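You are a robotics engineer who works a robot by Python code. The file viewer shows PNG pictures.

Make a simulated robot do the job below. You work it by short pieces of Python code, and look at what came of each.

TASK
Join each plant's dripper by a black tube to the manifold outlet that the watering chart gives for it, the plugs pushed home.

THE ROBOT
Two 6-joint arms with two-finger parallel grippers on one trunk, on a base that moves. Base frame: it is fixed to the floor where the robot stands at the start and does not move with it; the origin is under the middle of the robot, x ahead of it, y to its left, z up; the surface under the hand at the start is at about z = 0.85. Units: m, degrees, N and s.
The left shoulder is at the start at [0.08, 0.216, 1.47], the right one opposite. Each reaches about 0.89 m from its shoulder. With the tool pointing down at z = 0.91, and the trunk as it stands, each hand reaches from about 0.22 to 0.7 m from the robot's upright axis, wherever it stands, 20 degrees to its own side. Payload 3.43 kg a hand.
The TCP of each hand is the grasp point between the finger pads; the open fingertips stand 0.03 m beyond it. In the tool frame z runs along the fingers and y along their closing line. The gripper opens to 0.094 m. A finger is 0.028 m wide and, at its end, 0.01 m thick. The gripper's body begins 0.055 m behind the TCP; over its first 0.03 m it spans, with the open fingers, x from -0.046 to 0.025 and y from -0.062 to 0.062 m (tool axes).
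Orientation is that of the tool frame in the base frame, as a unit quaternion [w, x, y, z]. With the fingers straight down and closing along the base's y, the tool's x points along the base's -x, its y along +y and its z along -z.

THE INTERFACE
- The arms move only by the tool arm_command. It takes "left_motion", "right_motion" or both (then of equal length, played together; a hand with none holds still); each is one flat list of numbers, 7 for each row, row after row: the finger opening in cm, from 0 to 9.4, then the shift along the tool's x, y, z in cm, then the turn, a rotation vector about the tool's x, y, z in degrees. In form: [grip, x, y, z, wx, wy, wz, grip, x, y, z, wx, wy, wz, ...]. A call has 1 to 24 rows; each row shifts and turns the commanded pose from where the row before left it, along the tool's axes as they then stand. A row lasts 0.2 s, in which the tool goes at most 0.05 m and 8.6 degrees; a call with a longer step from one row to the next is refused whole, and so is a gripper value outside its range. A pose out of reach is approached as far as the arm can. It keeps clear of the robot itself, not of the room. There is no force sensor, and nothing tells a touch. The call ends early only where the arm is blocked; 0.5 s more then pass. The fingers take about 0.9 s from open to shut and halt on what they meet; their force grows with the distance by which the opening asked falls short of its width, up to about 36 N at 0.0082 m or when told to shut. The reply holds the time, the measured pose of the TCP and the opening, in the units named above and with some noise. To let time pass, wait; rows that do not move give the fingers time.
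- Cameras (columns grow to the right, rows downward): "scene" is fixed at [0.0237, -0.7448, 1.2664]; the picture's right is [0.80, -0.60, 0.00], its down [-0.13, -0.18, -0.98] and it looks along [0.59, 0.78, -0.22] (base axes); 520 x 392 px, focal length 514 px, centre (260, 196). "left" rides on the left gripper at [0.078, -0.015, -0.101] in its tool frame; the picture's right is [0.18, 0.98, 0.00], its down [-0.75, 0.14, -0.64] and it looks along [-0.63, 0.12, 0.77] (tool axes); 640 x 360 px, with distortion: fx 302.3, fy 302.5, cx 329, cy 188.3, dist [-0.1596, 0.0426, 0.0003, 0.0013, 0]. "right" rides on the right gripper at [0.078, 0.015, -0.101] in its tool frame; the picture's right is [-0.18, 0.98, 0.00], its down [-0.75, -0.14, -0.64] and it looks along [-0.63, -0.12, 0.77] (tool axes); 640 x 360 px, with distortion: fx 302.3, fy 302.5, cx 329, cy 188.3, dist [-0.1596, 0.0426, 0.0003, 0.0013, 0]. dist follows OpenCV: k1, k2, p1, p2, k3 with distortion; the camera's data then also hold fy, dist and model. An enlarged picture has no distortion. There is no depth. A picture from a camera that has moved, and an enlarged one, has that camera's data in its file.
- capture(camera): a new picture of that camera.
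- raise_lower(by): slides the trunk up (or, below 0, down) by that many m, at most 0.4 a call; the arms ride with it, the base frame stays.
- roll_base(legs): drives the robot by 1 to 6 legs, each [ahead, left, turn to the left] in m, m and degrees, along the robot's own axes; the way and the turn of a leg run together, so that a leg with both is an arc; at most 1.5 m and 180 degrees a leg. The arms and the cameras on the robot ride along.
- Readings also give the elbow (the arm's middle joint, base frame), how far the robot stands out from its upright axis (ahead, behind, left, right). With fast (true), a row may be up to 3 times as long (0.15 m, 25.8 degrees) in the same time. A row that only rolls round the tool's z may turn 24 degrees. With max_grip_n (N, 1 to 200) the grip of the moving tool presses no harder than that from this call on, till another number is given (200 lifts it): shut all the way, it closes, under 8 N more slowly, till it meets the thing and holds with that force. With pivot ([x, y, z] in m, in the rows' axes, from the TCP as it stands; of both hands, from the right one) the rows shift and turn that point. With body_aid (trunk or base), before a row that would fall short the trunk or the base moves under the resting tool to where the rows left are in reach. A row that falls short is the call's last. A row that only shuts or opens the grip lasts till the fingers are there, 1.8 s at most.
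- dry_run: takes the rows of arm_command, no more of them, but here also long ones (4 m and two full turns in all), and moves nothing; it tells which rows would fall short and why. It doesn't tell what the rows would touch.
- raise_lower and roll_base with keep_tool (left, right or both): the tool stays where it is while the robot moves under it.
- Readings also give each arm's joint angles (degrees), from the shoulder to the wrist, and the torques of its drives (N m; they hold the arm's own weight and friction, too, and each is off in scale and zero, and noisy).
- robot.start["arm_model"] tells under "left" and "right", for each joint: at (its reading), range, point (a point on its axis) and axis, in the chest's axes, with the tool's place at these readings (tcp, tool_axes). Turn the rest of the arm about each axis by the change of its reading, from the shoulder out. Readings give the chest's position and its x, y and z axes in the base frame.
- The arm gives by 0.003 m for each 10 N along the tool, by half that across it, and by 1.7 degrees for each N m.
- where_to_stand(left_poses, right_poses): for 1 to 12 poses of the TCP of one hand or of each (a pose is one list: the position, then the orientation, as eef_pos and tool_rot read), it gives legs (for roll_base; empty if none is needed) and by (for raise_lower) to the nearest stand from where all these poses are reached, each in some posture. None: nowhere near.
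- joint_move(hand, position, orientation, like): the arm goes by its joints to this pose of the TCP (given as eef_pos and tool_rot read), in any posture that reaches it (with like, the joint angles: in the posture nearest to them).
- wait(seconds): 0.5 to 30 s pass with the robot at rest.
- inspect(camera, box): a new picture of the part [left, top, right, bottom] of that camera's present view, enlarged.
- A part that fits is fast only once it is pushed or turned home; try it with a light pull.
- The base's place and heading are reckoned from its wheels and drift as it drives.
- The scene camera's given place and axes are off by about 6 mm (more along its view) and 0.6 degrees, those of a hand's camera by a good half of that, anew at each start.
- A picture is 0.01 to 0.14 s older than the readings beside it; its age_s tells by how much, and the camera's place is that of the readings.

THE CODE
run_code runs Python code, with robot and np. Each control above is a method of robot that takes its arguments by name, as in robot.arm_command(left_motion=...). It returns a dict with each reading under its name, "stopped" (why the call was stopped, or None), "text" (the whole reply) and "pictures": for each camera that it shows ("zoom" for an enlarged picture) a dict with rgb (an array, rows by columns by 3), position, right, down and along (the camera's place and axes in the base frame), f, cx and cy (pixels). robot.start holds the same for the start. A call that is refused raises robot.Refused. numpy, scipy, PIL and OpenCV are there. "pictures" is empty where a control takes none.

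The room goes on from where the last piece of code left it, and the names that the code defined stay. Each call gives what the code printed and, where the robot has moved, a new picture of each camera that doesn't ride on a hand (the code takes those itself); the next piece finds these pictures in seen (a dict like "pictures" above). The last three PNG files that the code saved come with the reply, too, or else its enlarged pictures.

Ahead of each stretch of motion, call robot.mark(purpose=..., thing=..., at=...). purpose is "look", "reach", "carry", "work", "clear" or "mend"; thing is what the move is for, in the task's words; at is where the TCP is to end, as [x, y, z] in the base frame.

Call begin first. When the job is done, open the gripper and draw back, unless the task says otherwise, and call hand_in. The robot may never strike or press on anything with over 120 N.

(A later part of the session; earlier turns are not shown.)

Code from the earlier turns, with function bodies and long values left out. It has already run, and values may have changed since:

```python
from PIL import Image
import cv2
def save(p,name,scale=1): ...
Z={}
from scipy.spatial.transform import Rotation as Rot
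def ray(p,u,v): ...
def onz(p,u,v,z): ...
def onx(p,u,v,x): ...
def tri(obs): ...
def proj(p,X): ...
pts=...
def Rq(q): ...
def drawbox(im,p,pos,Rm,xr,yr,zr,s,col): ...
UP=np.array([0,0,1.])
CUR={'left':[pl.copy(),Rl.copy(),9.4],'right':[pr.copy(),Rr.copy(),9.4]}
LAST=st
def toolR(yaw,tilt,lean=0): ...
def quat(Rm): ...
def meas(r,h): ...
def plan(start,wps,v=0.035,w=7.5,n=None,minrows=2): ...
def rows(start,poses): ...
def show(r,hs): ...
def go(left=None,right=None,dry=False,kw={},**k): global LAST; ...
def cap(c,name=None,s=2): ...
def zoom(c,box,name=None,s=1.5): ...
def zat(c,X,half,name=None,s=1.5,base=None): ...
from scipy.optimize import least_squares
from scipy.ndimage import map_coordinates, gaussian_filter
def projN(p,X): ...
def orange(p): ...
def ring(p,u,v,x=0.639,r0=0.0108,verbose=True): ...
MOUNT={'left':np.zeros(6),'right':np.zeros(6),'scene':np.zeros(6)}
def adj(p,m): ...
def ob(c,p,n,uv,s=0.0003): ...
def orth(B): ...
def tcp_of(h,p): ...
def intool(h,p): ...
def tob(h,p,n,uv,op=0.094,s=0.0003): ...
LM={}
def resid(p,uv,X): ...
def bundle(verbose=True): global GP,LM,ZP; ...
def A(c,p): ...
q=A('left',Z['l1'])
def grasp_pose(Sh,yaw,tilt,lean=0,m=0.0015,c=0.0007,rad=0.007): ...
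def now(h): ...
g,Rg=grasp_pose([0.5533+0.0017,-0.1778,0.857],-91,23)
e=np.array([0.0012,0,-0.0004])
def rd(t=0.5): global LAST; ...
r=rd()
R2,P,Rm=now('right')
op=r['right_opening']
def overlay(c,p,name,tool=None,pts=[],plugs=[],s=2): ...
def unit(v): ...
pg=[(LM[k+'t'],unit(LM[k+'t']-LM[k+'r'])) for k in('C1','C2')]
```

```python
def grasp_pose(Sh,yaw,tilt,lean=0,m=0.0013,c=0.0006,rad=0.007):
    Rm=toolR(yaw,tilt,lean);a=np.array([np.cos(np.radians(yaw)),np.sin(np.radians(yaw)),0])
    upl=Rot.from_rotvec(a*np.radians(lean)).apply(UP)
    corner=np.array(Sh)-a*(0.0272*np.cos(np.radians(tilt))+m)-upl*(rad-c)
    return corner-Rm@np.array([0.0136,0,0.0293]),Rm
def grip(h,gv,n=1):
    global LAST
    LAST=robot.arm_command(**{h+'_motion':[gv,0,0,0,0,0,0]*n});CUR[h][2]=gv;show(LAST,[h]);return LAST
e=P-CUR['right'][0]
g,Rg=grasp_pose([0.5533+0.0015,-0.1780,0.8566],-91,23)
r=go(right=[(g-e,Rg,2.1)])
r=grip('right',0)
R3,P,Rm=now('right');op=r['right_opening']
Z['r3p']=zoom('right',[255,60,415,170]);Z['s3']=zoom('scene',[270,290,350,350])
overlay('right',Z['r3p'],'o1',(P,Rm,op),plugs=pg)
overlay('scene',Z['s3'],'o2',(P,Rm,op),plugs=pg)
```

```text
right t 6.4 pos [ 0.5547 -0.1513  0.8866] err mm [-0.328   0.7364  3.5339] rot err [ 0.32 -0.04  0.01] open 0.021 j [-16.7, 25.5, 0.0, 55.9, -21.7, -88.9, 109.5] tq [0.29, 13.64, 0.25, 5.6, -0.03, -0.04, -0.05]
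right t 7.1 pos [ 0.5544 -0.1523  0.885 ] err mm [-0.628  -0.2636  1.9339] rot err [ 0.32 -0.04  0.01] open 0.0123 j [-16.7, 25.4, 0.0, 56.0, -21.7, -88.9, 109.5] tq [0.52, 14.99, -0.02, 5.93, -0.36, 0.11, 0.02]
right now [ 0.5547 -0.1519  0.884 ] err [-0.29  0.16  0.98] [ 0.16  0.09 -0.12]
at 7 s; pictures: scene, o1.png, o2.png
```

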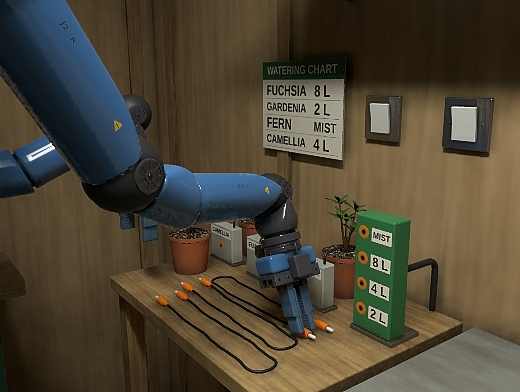

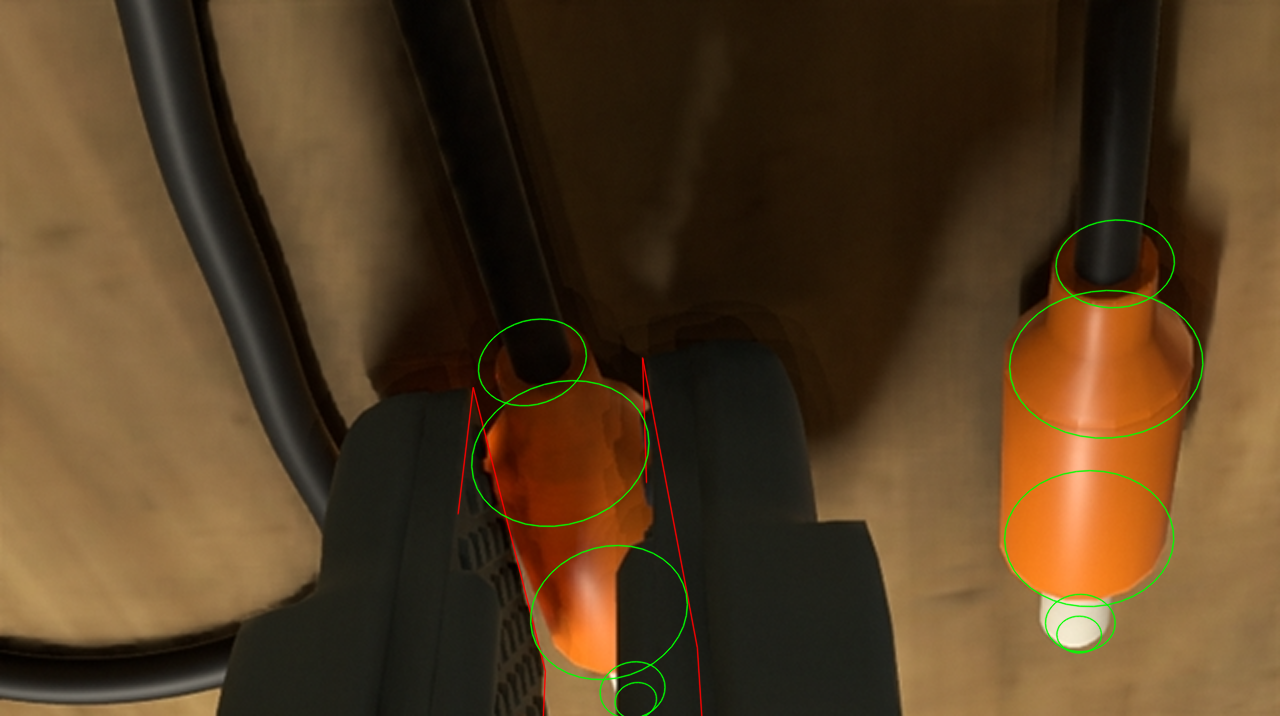

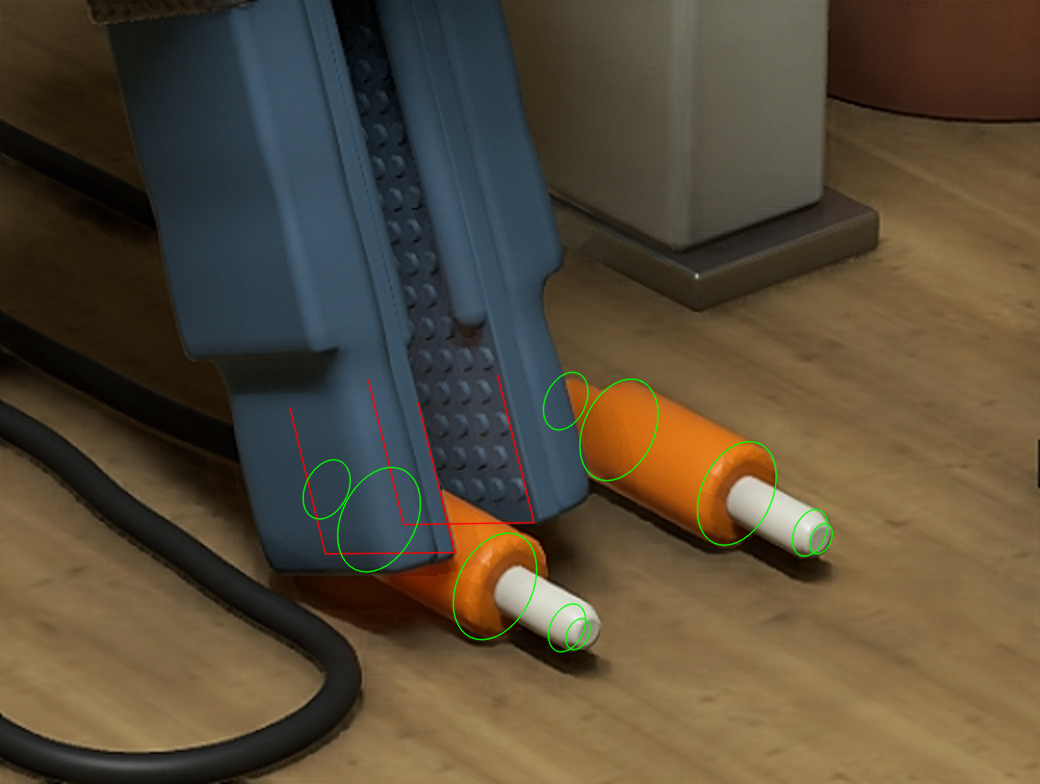

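```python
def on_tool_plane(c,p,u,v,P,Rm):
    o,d=ray(A(c,p),u,v);n=Rm[:,1];X=o+d*((P-o)@n)/(d@n);return Rm.T@(X-P)
tipT=on_tool_plane('scene',Z['s3'],588/2,631/2,P,Rm)
axT=Rm.T@unit([*(-Rm[:2,0]),0])
print('tip in tool',tipT,'axis',axT,'nominal',Rm.T@(LM['C1t']-P))
tipT=Rm.T@(LM['C1t']-P);tipT[1]=0
YAW=-1.3;NRM=np.array([np.cos(np.radians(YAW)),np.sin(np.radians(YAW)),0])
def ins_pose(sock,d,tipT,axT,roll=0):
    """tool pose with the plug's tip d beyond the socket's face"""
    tilt=np.degrees(np.arctan2(axT[2],-axT[0]));Rm=toolR(YAW,tilt,roll)
    return sock+NRM*d-Rm@tipT,Rm
p1,Ri=ins_pose(LM['2L'],-0.012,tipT,axT)
print(p1)
robot.mark(purpose='carry',thing='plug of the first tube to the 2 L outlet',at=[float(x) for x in p1])
c0=CUR['right']
r=go(right=[(c0[0]+[0,0,0.022],c0[1],0),(np.array([0.562,-0.195,0.928]),toolR(-40,23),0),(p1,Ri,0)])
r=rd();show(r,['right'])
R4,P,Rm=now('right');op=r['right_opening'];save(R4,'r4.png',2)
Z['r4p']=zoom('right',[255,90,415,240]);Z['s4p']=zoom('scene',[325,280,395,335])
held=[(P+Rm@tipT,Rm@axT)]
overlay('right',Z['r4p'],'o1',(P,Rm,op),plugs=held,pts=[LM['2L'],LM['4L']])
overlay('scene',Z['s4p'],'o2',(P,Rm,op),plugs=held,pts=[LM['2L'],LM['4L']])
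```

```text
tip in tool [-0.0277  0.      0.0408] axis [-0.9216  0.0007  0.3881] nominal [-0.0267 -0.0009  0.041 ]
[ 0.584  -0.2138  0.9214]
right t 10.3 pos [ 0.5849 -0.2139  0.9216] err mm [ 0.8847 -0.1169  0.2316] rot err [ 0.2  -0.01  0.29] open 0.0123 j [-0.5, 11.1, 0.0, 83.7, -0.4, -72.0, 1.6] tq [0.24, 13.1, 0.27, 7.03, 0.06, 0.46, -0.06]
right t 10.8 pos [ 0.5848 -0.2138  0.9217] err mm [ 0.7847 -0.0169  0.3316] rot err [ 0.23 -0.01  0.18] open 0.0123 j [-0.5, 11.1, 0.0, 83.7, -0.5, -72.1, 1.7] tq [0.05, 12.43, 0.06, 7.37, 0.0, 0.45, 0.03]
right now [ 0.5857 -0.2135  0.9202] err [ 1.68  0.27 -1.18] [0.14 0.2  0.02]
at 11 s; pictures: scene, r4.png, o1.png, o2.png
```

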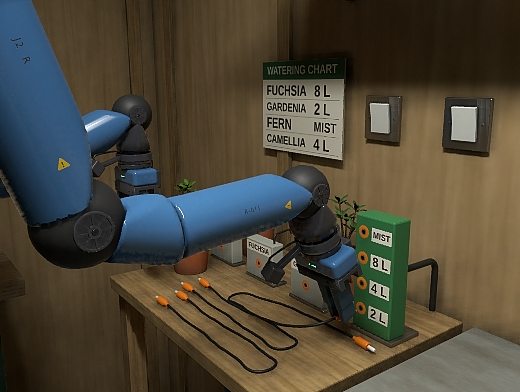

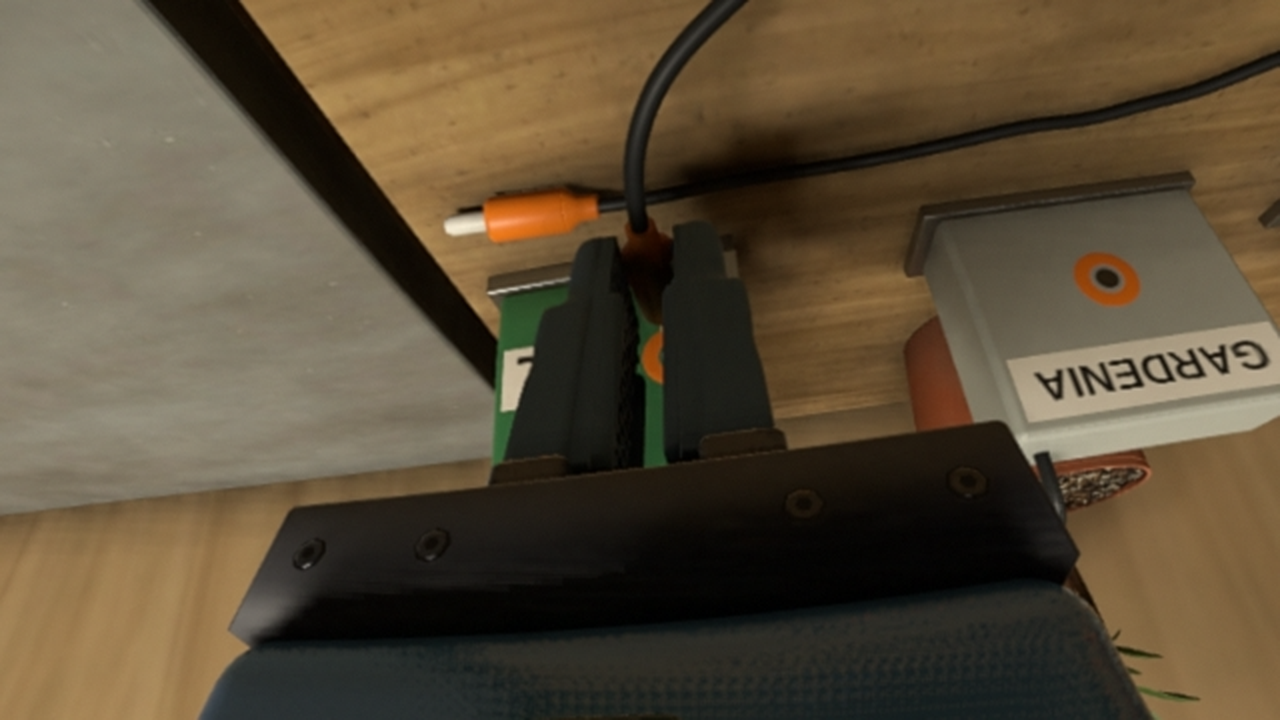

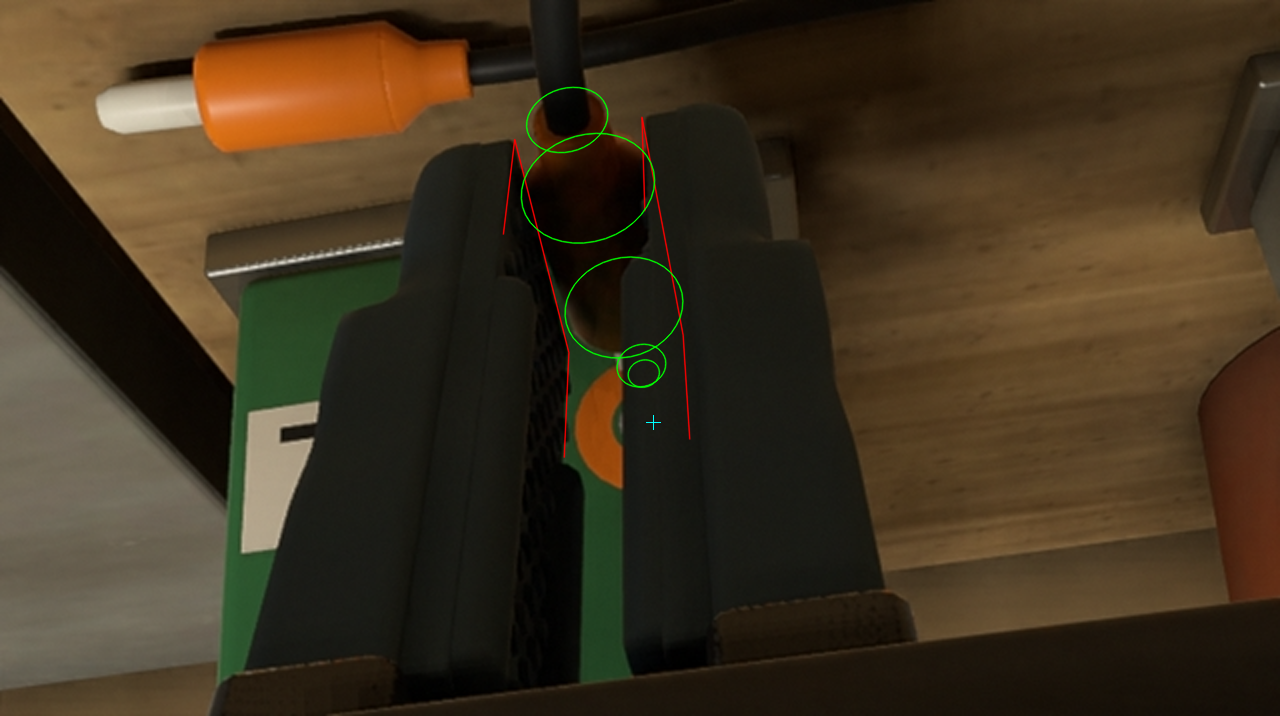

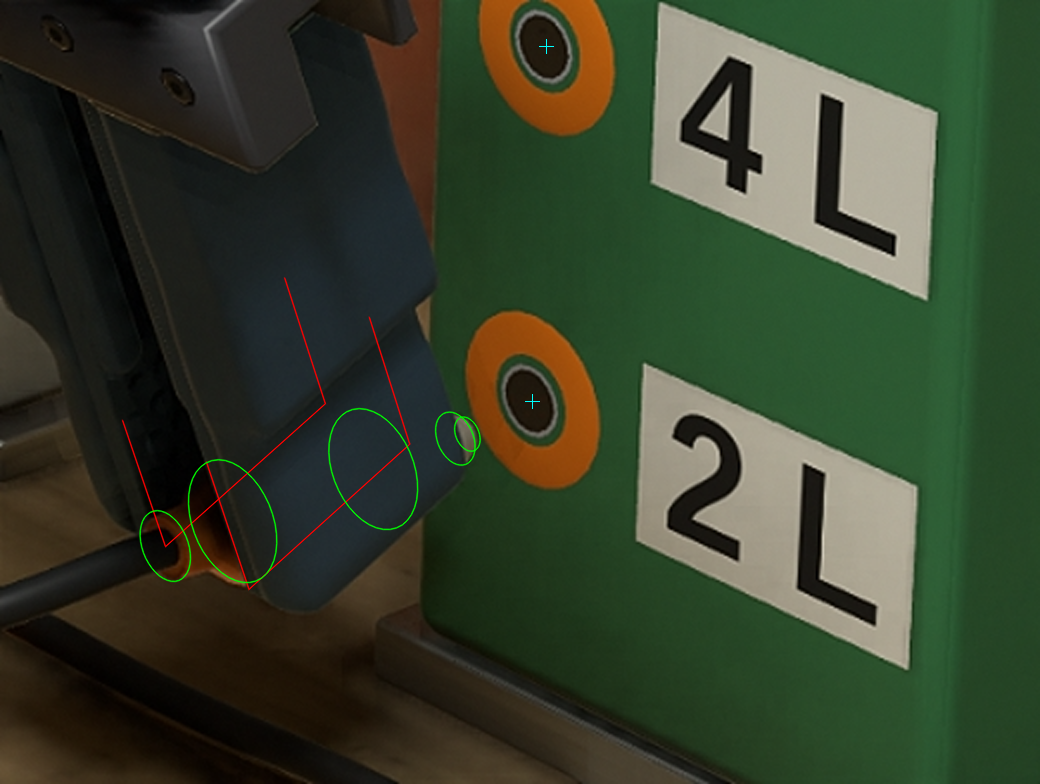

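```python
def ring_fixed(c,p,X,r0=0.0105,amin=None):
    q=A(c,p);O=orange(p);H,W=O.shape;c0=np.array(X);ey=np.cross(UP,NRM)
    for it in range(2):
        pts=[]
        for a in np.linspace(0,2*np.pi,180,endpoint=False):
            rr=np.linspace(r0*0.78,r0*1.22,60);d=ey*np.cos(a)+UP*np.sin(a)
            uv=projN(q,c0+rr[:,None]*d)
            if uv.min()<1 or uv[:,0].max()>W-1 or uv[:,1].max()>H-1: continue
            f=map_coordinates(O,[uv[:,1]-.5,uv[:,0]-.5],order=1)
            gq=-np.gradient(gaussian_filter(f,2));i=gq.argmax()
            if f[:i+1].max()-f[i:].min()<30 or i<6 or i>53: continue
            lo,hi=max(0,i-8),min(60,i+9);wq=np.clip(gq[lo:hi]-gq[i]*.4,0,None);rad=rr[lo:hi]@wq/wq.sum()
            pts.append([rad*np.cos(a),rad*np.sin(a)])
        pts=np.array(pts)
        s=least_squares(lambda w:np.hypot(pts[:,0]-w[0],pts[:,1]-w[1])-r0,[0,0],loss='cauchy',f_scale=0.0001,x_scale=1e-3)
        c0=c0+ey*s.x[0]+UP*s.x[1]
    print(c,'ring shift mm',((c0-X)*1000).round(2),'n',len(pts),'inl',(abs(s.fun)<0.0002).sum())
    return c0,tuple(projN(q,c0)[0])
c1,uv=ring_fixed('right',Z['r4p'],LM['2L']);ob('right',Z['r4p'],'2L',uv,0.0004)
Z['r4g']=zat('right',LM['G'],60,'r4g');cg,uv=ring_fixed('right',Z['r4g'],LM['G'],0.0103);ob('right',Z['r4g'],'G',uv,0.0002)
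ob('right',Z['r2p'],'C1r',(528/2,241/2));ob('right',Z['r2p'],'C2r',(1078/2,147/2))
Z['sG']=zat('scene',LM['G'],40);Z['sF']=zat('scene',LM['F'],40)
bundle(False)
c1,uv=ring_fixed('right',Z['r4p'],LM['2L'])
print('ring in tool',Rm.T@(c1-P),'tip',tipT,' tip-ring',(P+Rm@tipT-c1)*1000)
print('by readings',(meas(r,'right')[0]+meas(r,'right')[1]@tipT-LM['2L'])*1000)
Z['s4q']=zoom('scene',[330,295,378,331]);overlay('scene',Z['s4q'],'o2',(P,Rm,op),plugs=held,pts=[LM['2L']])
Z['r4q']=zoom('right',[285,105,365,195]);Z['r4q']['rgb']=np.clip((Z['r4q']['rgb']/255.)**0.55*255,0,255);overlay('right',Z['r4q'],'o1',(P,Rm,op),plugs=held,pts=[LM['2L']])
```

```text
right ring shift mm [-0.   -0.13 -0.11] n 67 inl 66
right ring shift mm [-0.03 -1.37 -0.52] n 180 inl 180
left [-0.7 -2.5 -0.9 -0.9  4.5 -0. ] +- [0.4 0.8 0.8 2.7 2.3 1.7]
right [ 1.9  0.7 -1.7  0.3 -7.  -0.3] +- [0.4 0.7 0.8 2.3 2.4 1.8]
scene [-1.9  1.3 -2.3  2.1  8.8  9.2] +- [3.  2.7 2.  2.7 3.2 2. ]
grip [ 0.0137  0.0007  0.029   0.0236  0.0397  0.0218 -0.0641 -0.    ] plug z 0.8563576635218392 0.0008919556900867997 cost 14.378612483349528
2L [ 0.6368 -0.2153  0.8939] [0.4 0.5 0.8]
4L [ 0.6368 -0.2153  0.9381] [0.4 0.5 0.9]
8L [ 0.6368 -0.2153  0.9823] [0.4 0.5 0.9]
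C [0.6478 0.2249 0.8886] [1.4 2.  0.9]
F [0.6442 0.0746 0.8886] [0.9 1.  0.9]
G [ 0.6406 -0.0759  0.8886] [0.6 0.5 0.9]
[('right', 'C2r', array([-0.9,  0.3])), ('left', 'C1r', array([0.7, 0.5])), ('left', 'C2r', array([0.4, 1.1]))]
right ring shift mm [ 0.    0.13 -0.12] n 67 inl 66
ring in tool [-0.037  -0.0006  0.0441] tip [-0.0267  0.      0.041 ]  tip-ring [-10.6901   0.8462  -1.1165]
by readings [-11.4818   0.8394   0.4241]
at 11 s; pictures: r4g.png, o2.png, o1.png
```

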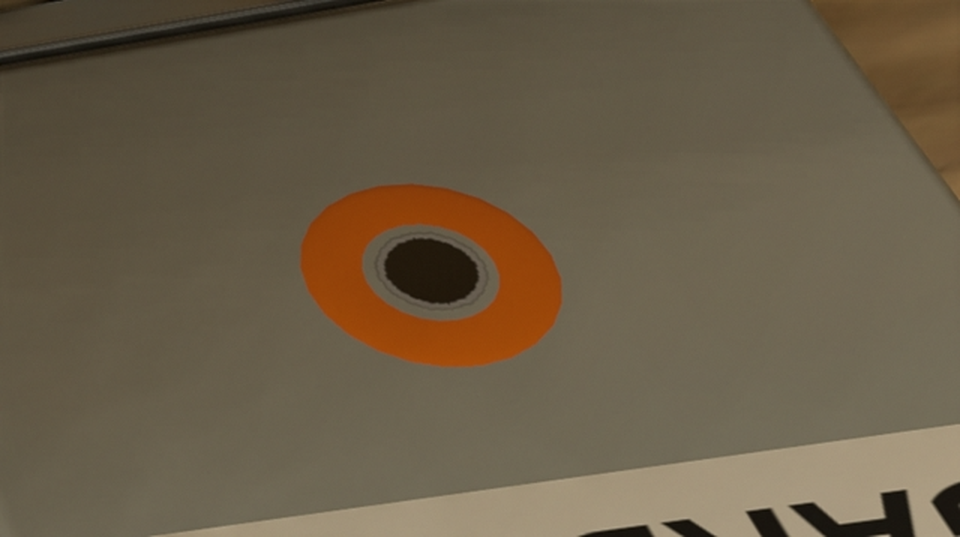

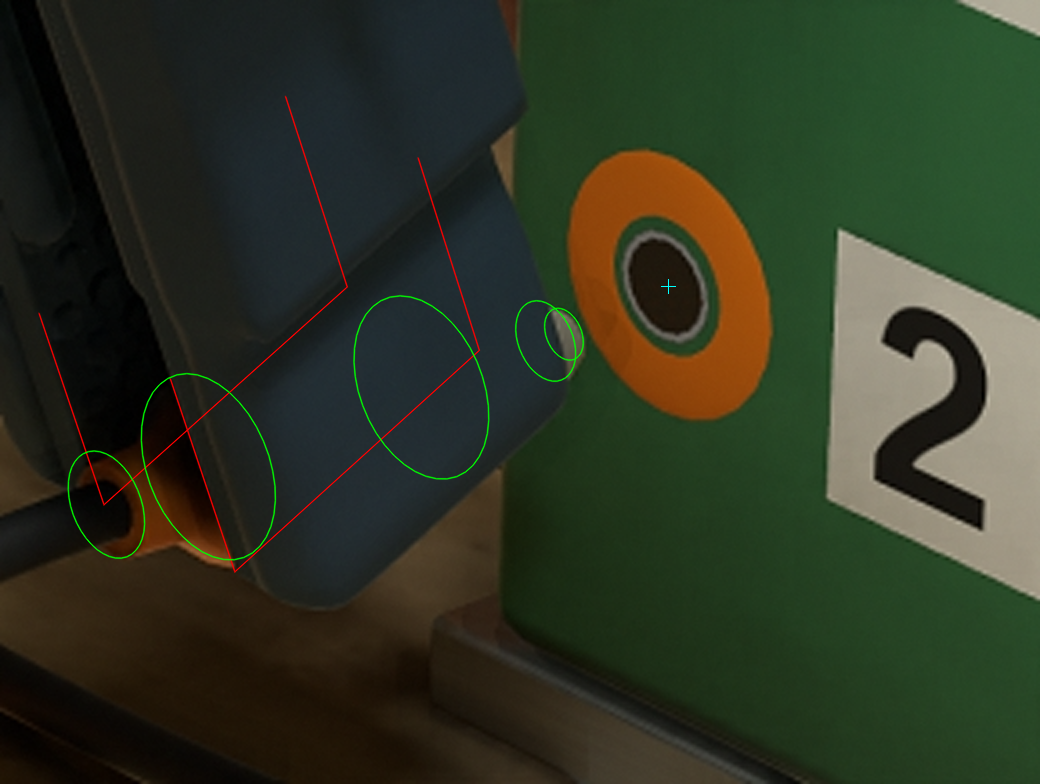

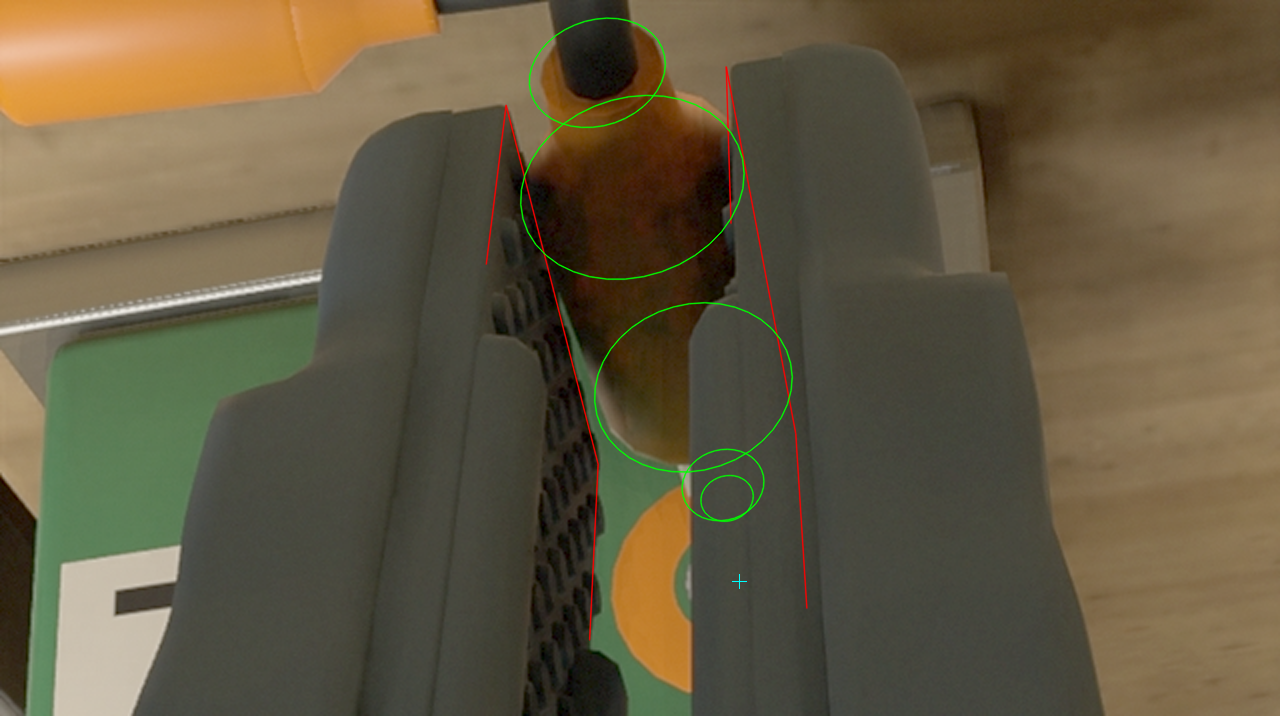

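```python
tipT=tipT+Rm.T@np.array([0,0,-0.0005])
robot.mark(purpose='work',thing='push the plug into the 2 L outlet',at=[float(x) for x in p1+NRM*0.026])
c0=CUR['right']
r=go(right=[(c0[0]+NRM*0.009+[0,-0.0006,0.0015],c0[1],0)],v=0.006)
r=rd();show(r,['right'])
R5,P,Rm=now('right');held=[(P+Rm@tipT,Rm@axT)]
print('tip-ring',(held[0][0]-LM['2L'])*1000)
Z['s4q']=zoom('scene',[335,292,383,328]);overlay('scene',Z['s4q'],'o2',(P,Rm,op),plugs=held,pts=[LM['2L']]);save(Z['s4q'],'o3.png',2)
def bright(p,gm=0.55):
    q=dict(p);q['rgb']=np.clip((p['rgb']/255.)**gm*255,0,255);return q
Z['r4q']=zoom('right',[285,105,365,195]);overlay('right',bright(Z['r4q']),'o1',(P,Rm,op),plugs=held,pts=[LM['2L']])
```

```text
right t 11.9 pos [ 0.5933 -0.2148  0.9226] err mm [ 0.287  -0.2127 -0.2684] rot err [0.14 0.24 0.04] open 0.0123 j [-0.2, 12.5, 0.0, 82.1, -0.4, -71.8, 1.5] tq [-0.33, 13.78, -0.02, 7.21, -0.04, 0.52, 0.05]
right t 12.4 pos [ 0.5933 -0.2146  0.9226] err mm [ 0.287  -0.0127 -0.2684] rot err [0.23 0.22 0.18] open 0.0123 j [-0.3, 12.5, 0.0, 82.1, -0.4, -71.8, 1.5] tq [-0.19, 12.89, 0.04, 7.19, 0.04, 0.43, -0.07]
right now [ 0.5936 -0.2139  0.921 ] err [ 0.56  0.66 -1.85] [ 0.2   0.13 -0.02]
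tip-ring [-2.7788  0.5655 -0.8586]
at 12 s; pictures: scene, o2.png, o3.png, o1.png
```

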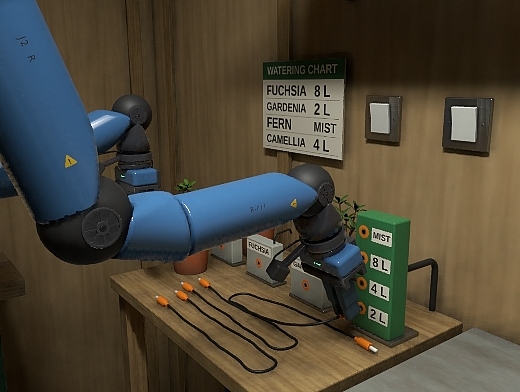

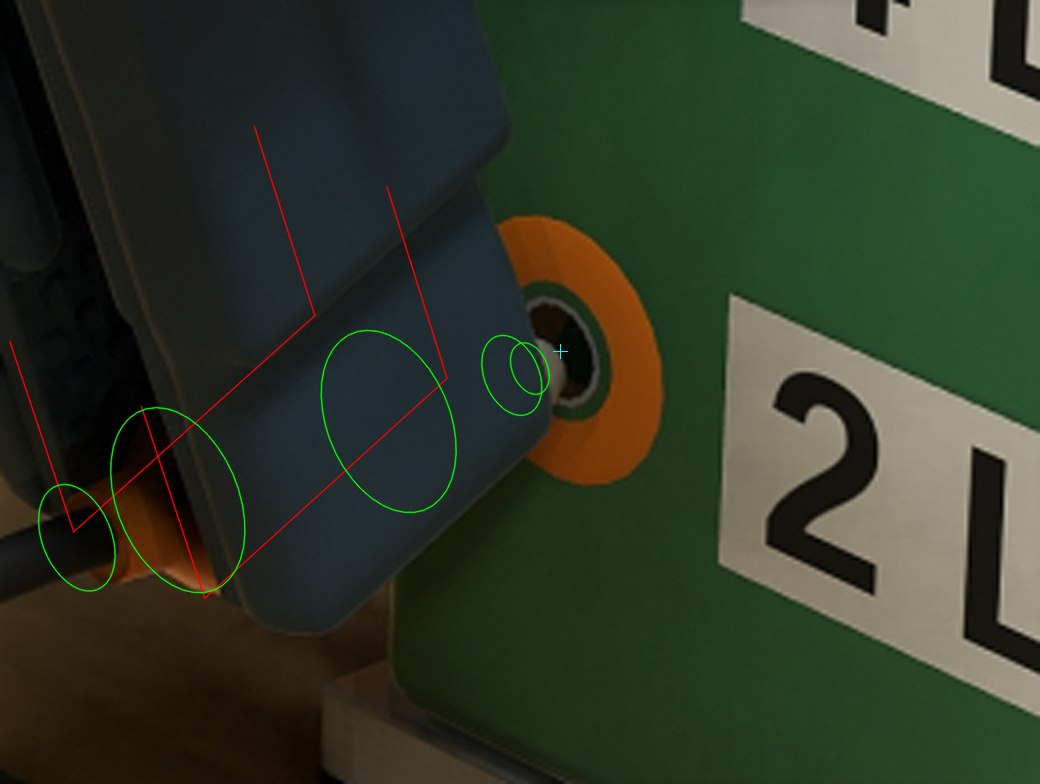

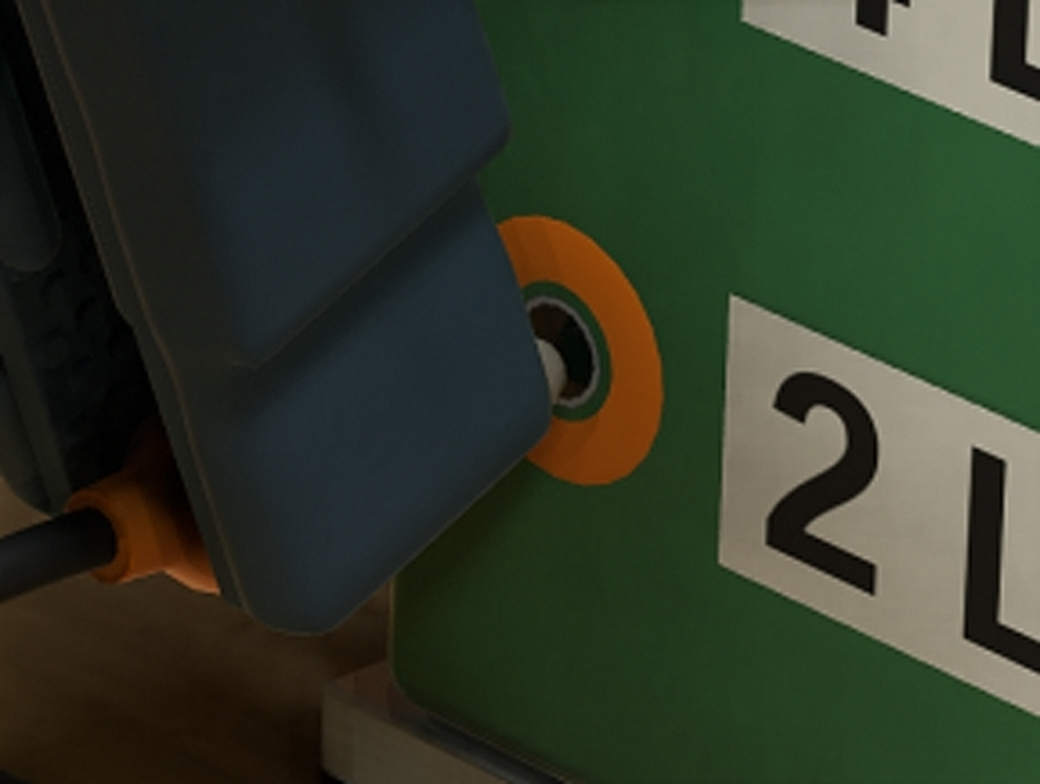

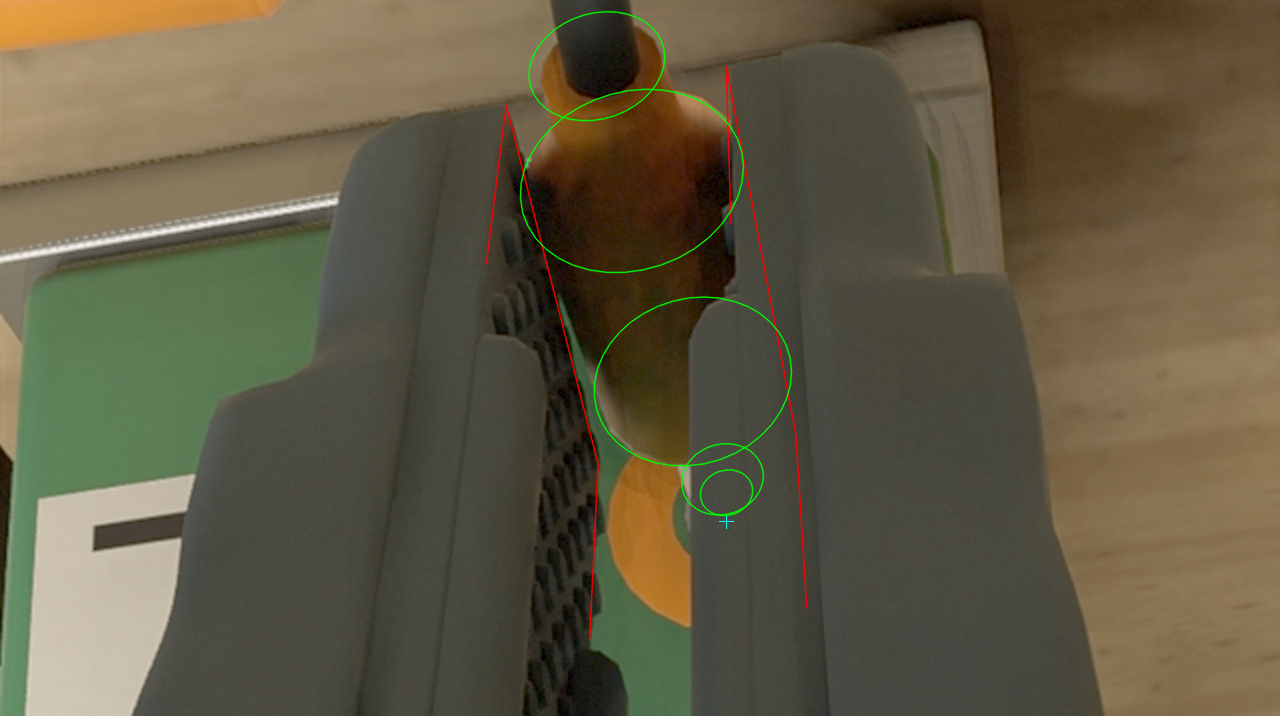

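```python
c0=list(CUR['right']);p_m=meas(r,'right')[0]
r=go(right=[(c0[0]+NRM*0.001+[0,0,0.0007],c0[1],0),(c0[0]+NRM*0.0195+[0,0,0.0007],c0[1],0)],v=0.004)
r=rd();show(r,['right']);print('advance mm',(meas(r,'right')[0]-p_m)*1000)
R6,P,Rm=now('right');held=[(P+Rm@tipT,Rm@axT)]
print('tip-ring',(held[0][0]-LM['2L'])*1000)
Z['s4q']=zoom('scene',[335,292,383,328]);overlay('scene',bright(Z['s4q'],.7),'o2',(P,Rm,op),plugs=held,pts=[LM['2L']])
Z['r4q']=zoom('right',[285,105,365,195]);overlay('right',bright(Z['r4q']),'o1',(P,Rm,op),plugs=held,pts=[LM['2L']])
```

```text
right t 14.1 pos [ 0.6081 -0.2153  0.9231] err mm [-4.408  -0.2703 -0.4684] rot err [0.32 0.69 0.31] open 0.0123 j [-0.2, 15.6, 0.0, 77.9, -0.2, -71.5, 1.3] tq [1.48, 19.03, -0.44, 8.24, -0.32, 2.34, -0.03]
right t 14.6 pos [ 0.6089 -0.2145  0.9228] err mm [-3.608   0.5297 -0.7684] rot err [0.32 0.57 0.31] open 0.0123 j [-0.2, 15.6, 0.0, 77.8, -0.2, -71.3, 1.3] tq [1.09, 17.98, 0.28, 8.52, -0.38, 1.99, 0.01]
advance mm [15.6  0.1  0.2]
right now [ 0.61   -0.2142  0.9227] err [-2.52  0.81 -0.82] [0.15 0.58 0.12]
tip-ring [13.4177  0.3426  0.5564]
at 15 s; pictures: scene, o2.png, o1.png
```

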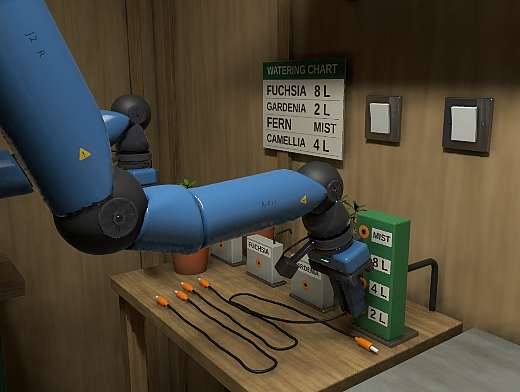

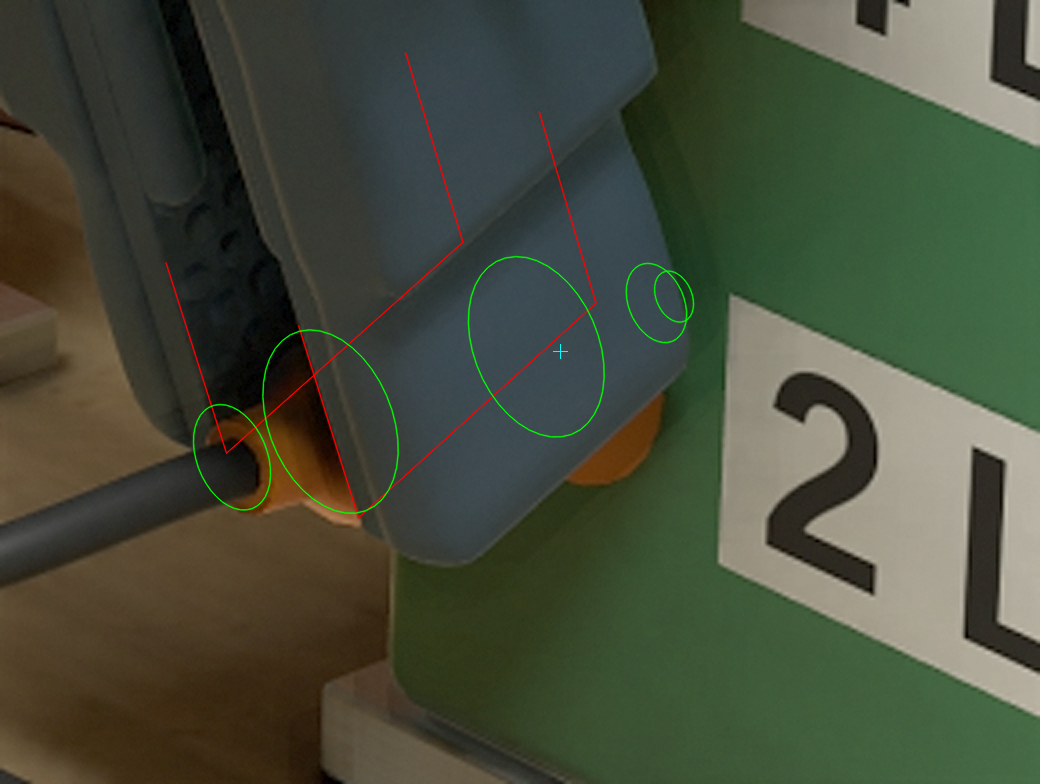

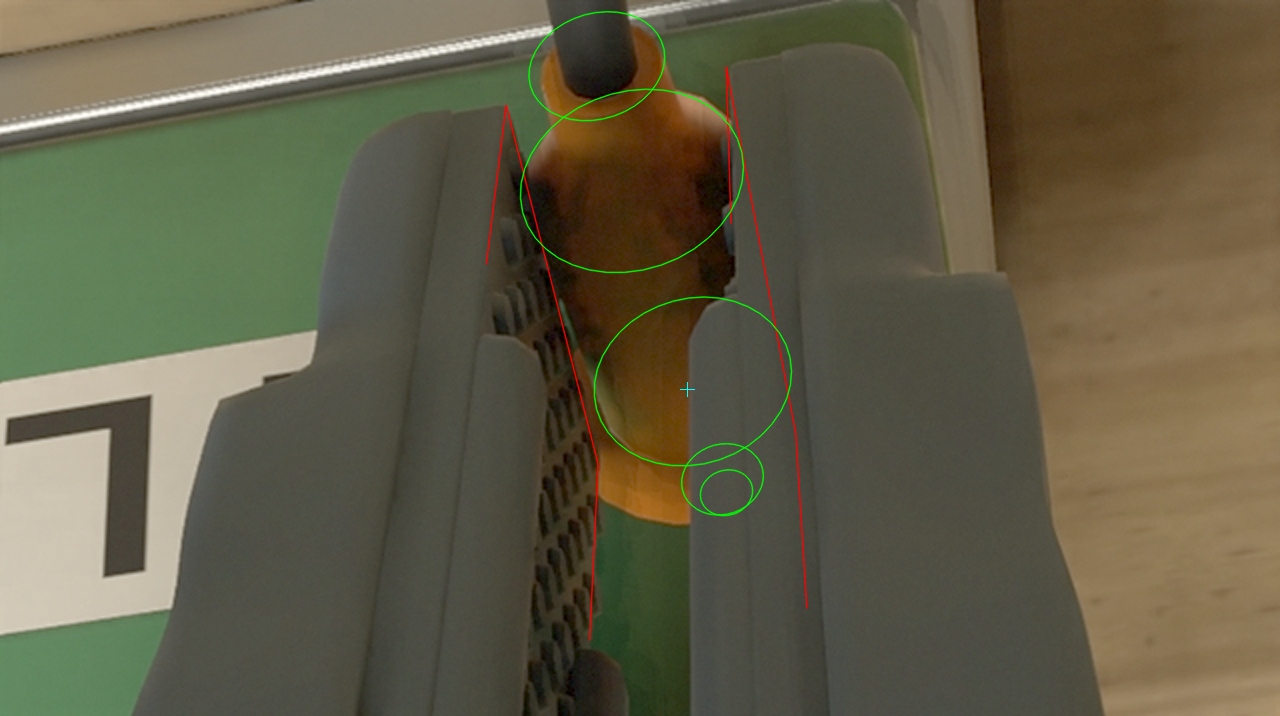

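```python
def shift(pa,pb,box):
    a=cv2.cvtColor(bright(pa,.6)['rgb'].astype(np.uint8),cv2.COLOR_RGB2GRAY).astype(np.float32);b=cv2.cvtColor(bright(pb,.6)['rgb'].astype(np.uint8),cv2.COLOR_RGB2GRAY).astype(np.float32)
    l,t,r_,b_=box;m=cv2.matchTemplate(b,a[t:b_,l:r_],cv2.TM_CCOEFF_NORMED);_,mx,_,(x,y)=cv2.minMaxLoc(m)
    f=lambda v:0.5*(v[0]-v[2])/(v[0]-2*v[1]+v[2])
    return np.array([x+f(m[y,x-1:x+2])-l,y+f(m[y-1:y+2,x])-t]),round(mx,3)
ref=Z['s4q']
c0=list(CUR['right'])
r=go(right=[(c0[0]+NRM*0.004,c0[1],0)],v=0.002)
r=rd();show(r,['right']);print('advance mm',(meas(r,'right')[0]-p_m)*1000)
Z['s4q2']=zoom('scene',[335,292,383,328]);save(bright(Z['s4q2'],.7),'o2.png',2)
print('px/mm',projN(A('scene',ref),LM['2L']+NRM*.001)-projN(A('scene',ref),LM['2L']),'plug',shift(ref,Z['s4q2'],(95,200,150,265)),'finger',shift(ref,Z['s4q2'],(290,20,350,190)))
```

```text
right t 15.5 pos [ 0.6107 -0.214   0.9244] err mm [-5.807   1.1204  0.8316] rot err [0.21 0.93 0.29] open 0.0123 j [-0.2, 16.2, 0.0, 77.1, -0.2, -71.5, 1.3] tq [1.91, 21.64, 0.31, 10.18, -0.49, 3.11, 0.03]
right t 16.0 pos [ 0.6108 -0.214   0.9244] err mm [-5.707   1.1204  0.8316] rot err [0.22 1.05 0.29] open 0.0123 j [-0.1, 16.2, 0.0, 77.1, -0.1, -71.6, 1.3] tq [1.16, 21.91, 0.1, 9.59, -0.47, 3.2, 0.01]
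advance mm [17.5  0.6  1.8]
px/mm [[ 4.5027 -1.6906]] plug (array([ 4.4922, -3.1392], dtype=float32), 0.98) finger (array([ 5.1573, -2.5942], dtype=float32), 0.985)
at 16 s; pictures: scene, o2.png
```

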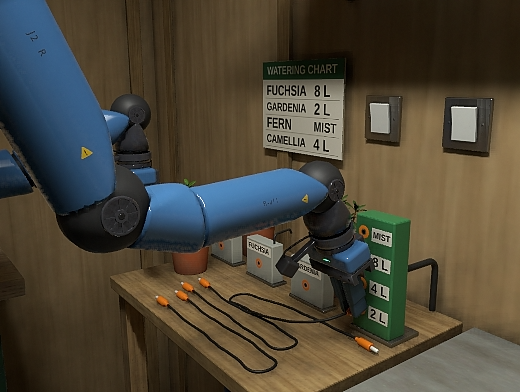

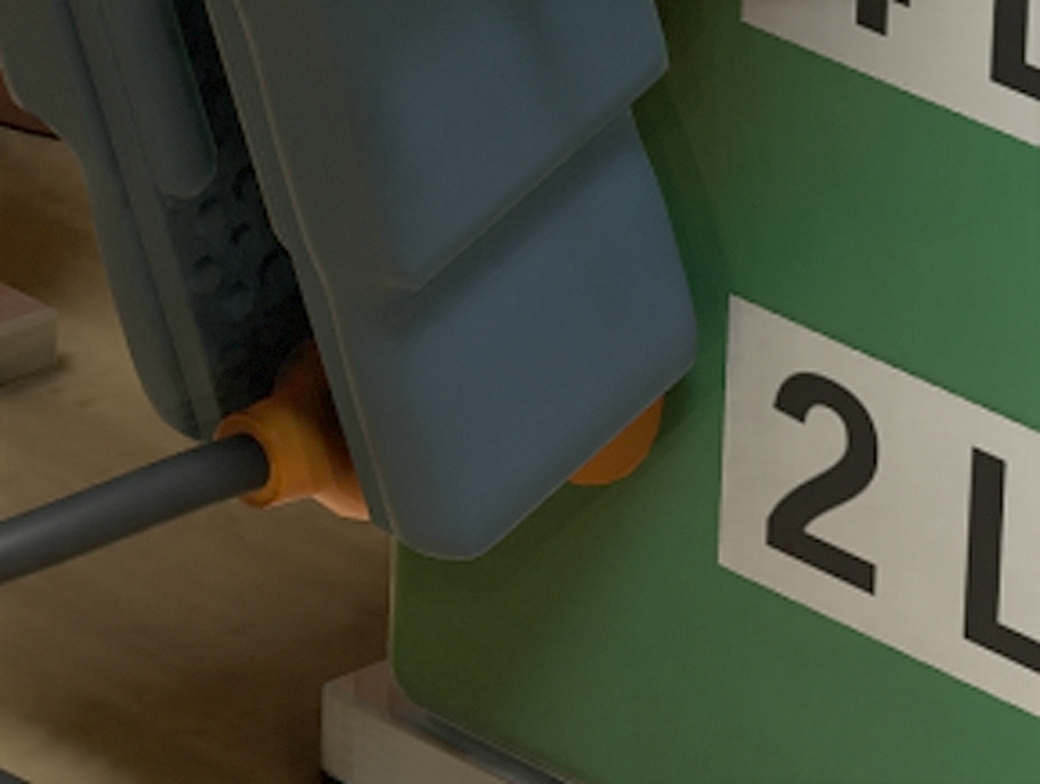

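```python
ref=Z['s4q2']
c0=list(CUR['right'])
r=go(right=[(c0[0]+NRM*0.003,c0[1],0)],v=0.002)
print('advance mm',(meas(r,'right')[0]-p_m)*1000)
z=zoom('scene',[335,292,383,328]);print('plug',shift(ref,z,(100,195,155,260)),'finger',shift(ref,z,(290,20,355,190)))
robot.mark(purpose='work',thing='light pull on the plug in the 2 L outlet',at=[float(x) for x in c0[0]-NRM*0.008])
r=go(right=[(c0[0]-NRM*0.0085,c0[1],0)],v=0.004)
r=rd();show(r,['right']);print('advance mm',(meas(r,'right')[0]-p_m)*1000)
z=zoom('scene',[335,292,383,328]);print('plug',shift(ref,z,(100,195,155,260)),'finger',shift(ref,z,(290,20,355,190)))
save(bright(z,.7),'o2.png',2)
```

```text
right t 16.7 pos [ 0.611  -0.2139  0.9242] err mm [-8.5062  1.2885  0.6316] rot err [0.24 1.16 0.18] open 0.0122 j [-0.2, 16.6, 0.0, 76.5, -0.2, -71.6, 1.4] tq [0.65, 23.34, 0.03, 9.87, -0.34, 3.99, -0.02]
advance mm [17.7  0.7  1.6]
plug (array([-0.2287,  1.4132], dtype=float32), 0.983) finger (array([0.0144, 0.7524], dtype=float32), 0.991)
right t 17.7 pos [ 0.6097 -0.2144  0.9234] err mm [ 1.6908  0.5276 -0.1684] rot err [0.21 0.35 0.29] open 0.0122 j [-0.2, 15.3, 0.0, 78.4, -0.3, -71.1, 1.4] tq [1.31, 14.61, 0.19, 8.16, -0.34, 0.68, -0.04]
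right t 18.2 pos [ 0.6097 -0.2144  0.9233] err mm [ 1.6908  0.5276 -0.2684] rot err [0.32 0.24 0.31] open 0.0122 j [-0.2, 15.2, 0.0, 78.4, -0.2, -71.0, 1.3] tq [1.1, 14.31, 0.13, 7.9, -0.45, 0.42, 0.02]
advance mm [16.4  0.2  0.7]
plug (array([-0.6554,  5.7548], dtype=float32), 0.974) finger (array([-1.6203,  3.599 ], dtype=float32), 0.982)
at 18 s; pictures: scene, o2.png
```

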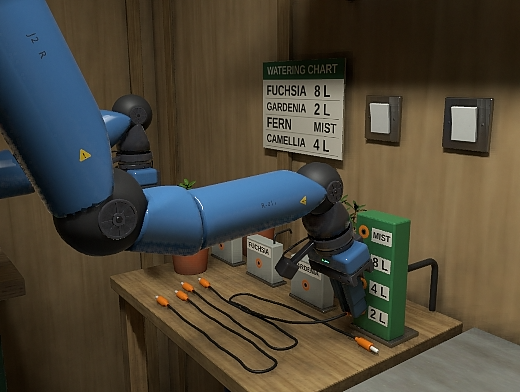

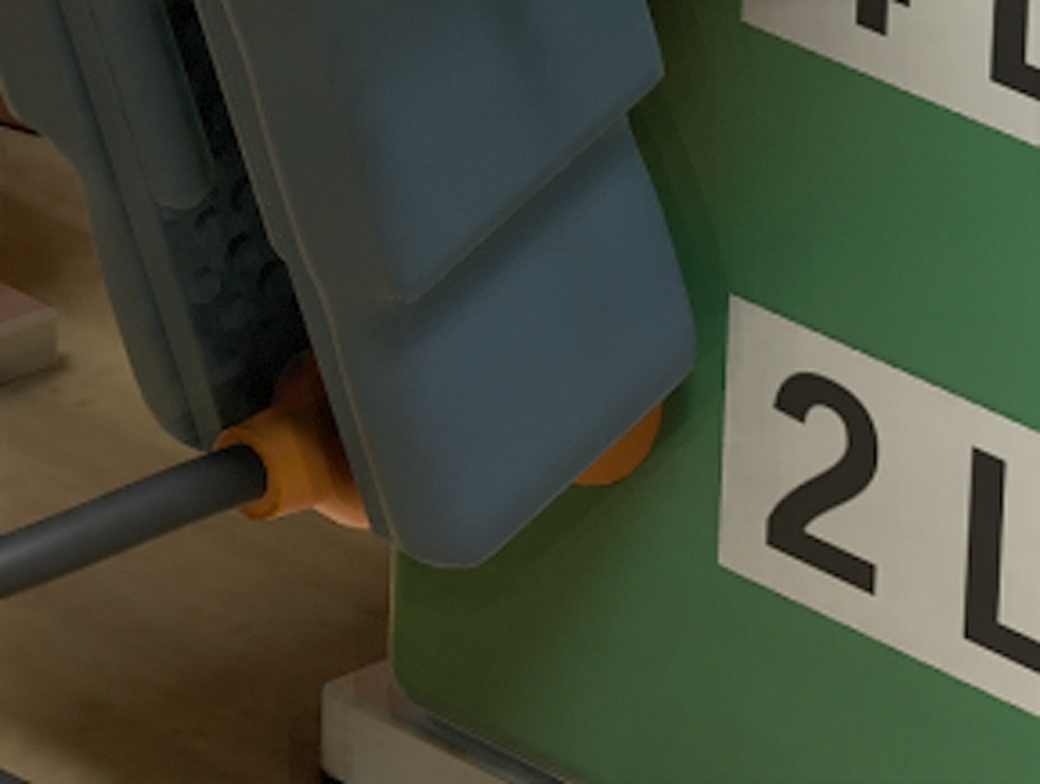

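```python
c0=list(CUR['right'])
r=go(right=[(c0[0]-NRM*0.0022,c0[1],0)],v=0.004)
r=rd();show(r,['right']);print('advance mm',(meas(r,'right')[0]-p_m)*1000)
z=zoom('scene',[335,292,383,328]);print('plug',shift(ref,z,(100,195,155,260)),'finger',shift(ref,z,(290,20,355,190)))
R7,P,Rm=now('right');Z['c2r']=zoom('right',[200,20,340,130],'c2r',2);Z['c2s']=zoom('scene',[335,320,400,370],'c2s',2);save(R7,'r7.png',2)
```

```text
right t 18.7 pos [ 0.6095 -0.2144  0.9233] err mm [ 3.6903  0.4777 -0.2684] rot err [0.23 0.1  0.18] open 0.0122 j [-0.2, 15.0, 0.0, 78.7, -0.2, -70.9, 1.3] tq [0.3, 12.67, 0.0, 7.23, -0.29, -0.25, 0.03]
right t 19.2 pos [ 0.6095 -0.2144  0.9233] err mm [ 3.6903  0.4777 -0.2684] rot err [0.23 0.1  0.18] open 0.0122 j [-0.2, 15.0, 0.0, 78.7, -0.2, -70.8, 1.3] tq [0.91, 12.48, 0.06, 7.45, -0.35, -0.25, -0.03]
advance mm [16.2  0.2  0.7]
plug (array([-0.8154,  6.8702], dtype=float32), 0.973) finger (array([-2.2453,  3.8596], dtype=float32), 0.98)
right now [ 0.6098 -0.2135  0.9223] err [ 3.96  1.35 -1.22] [0.17 0.01 0.2 ]
at 19 s; pictures: scene, c2r.png, c2s.png, r7.png
```

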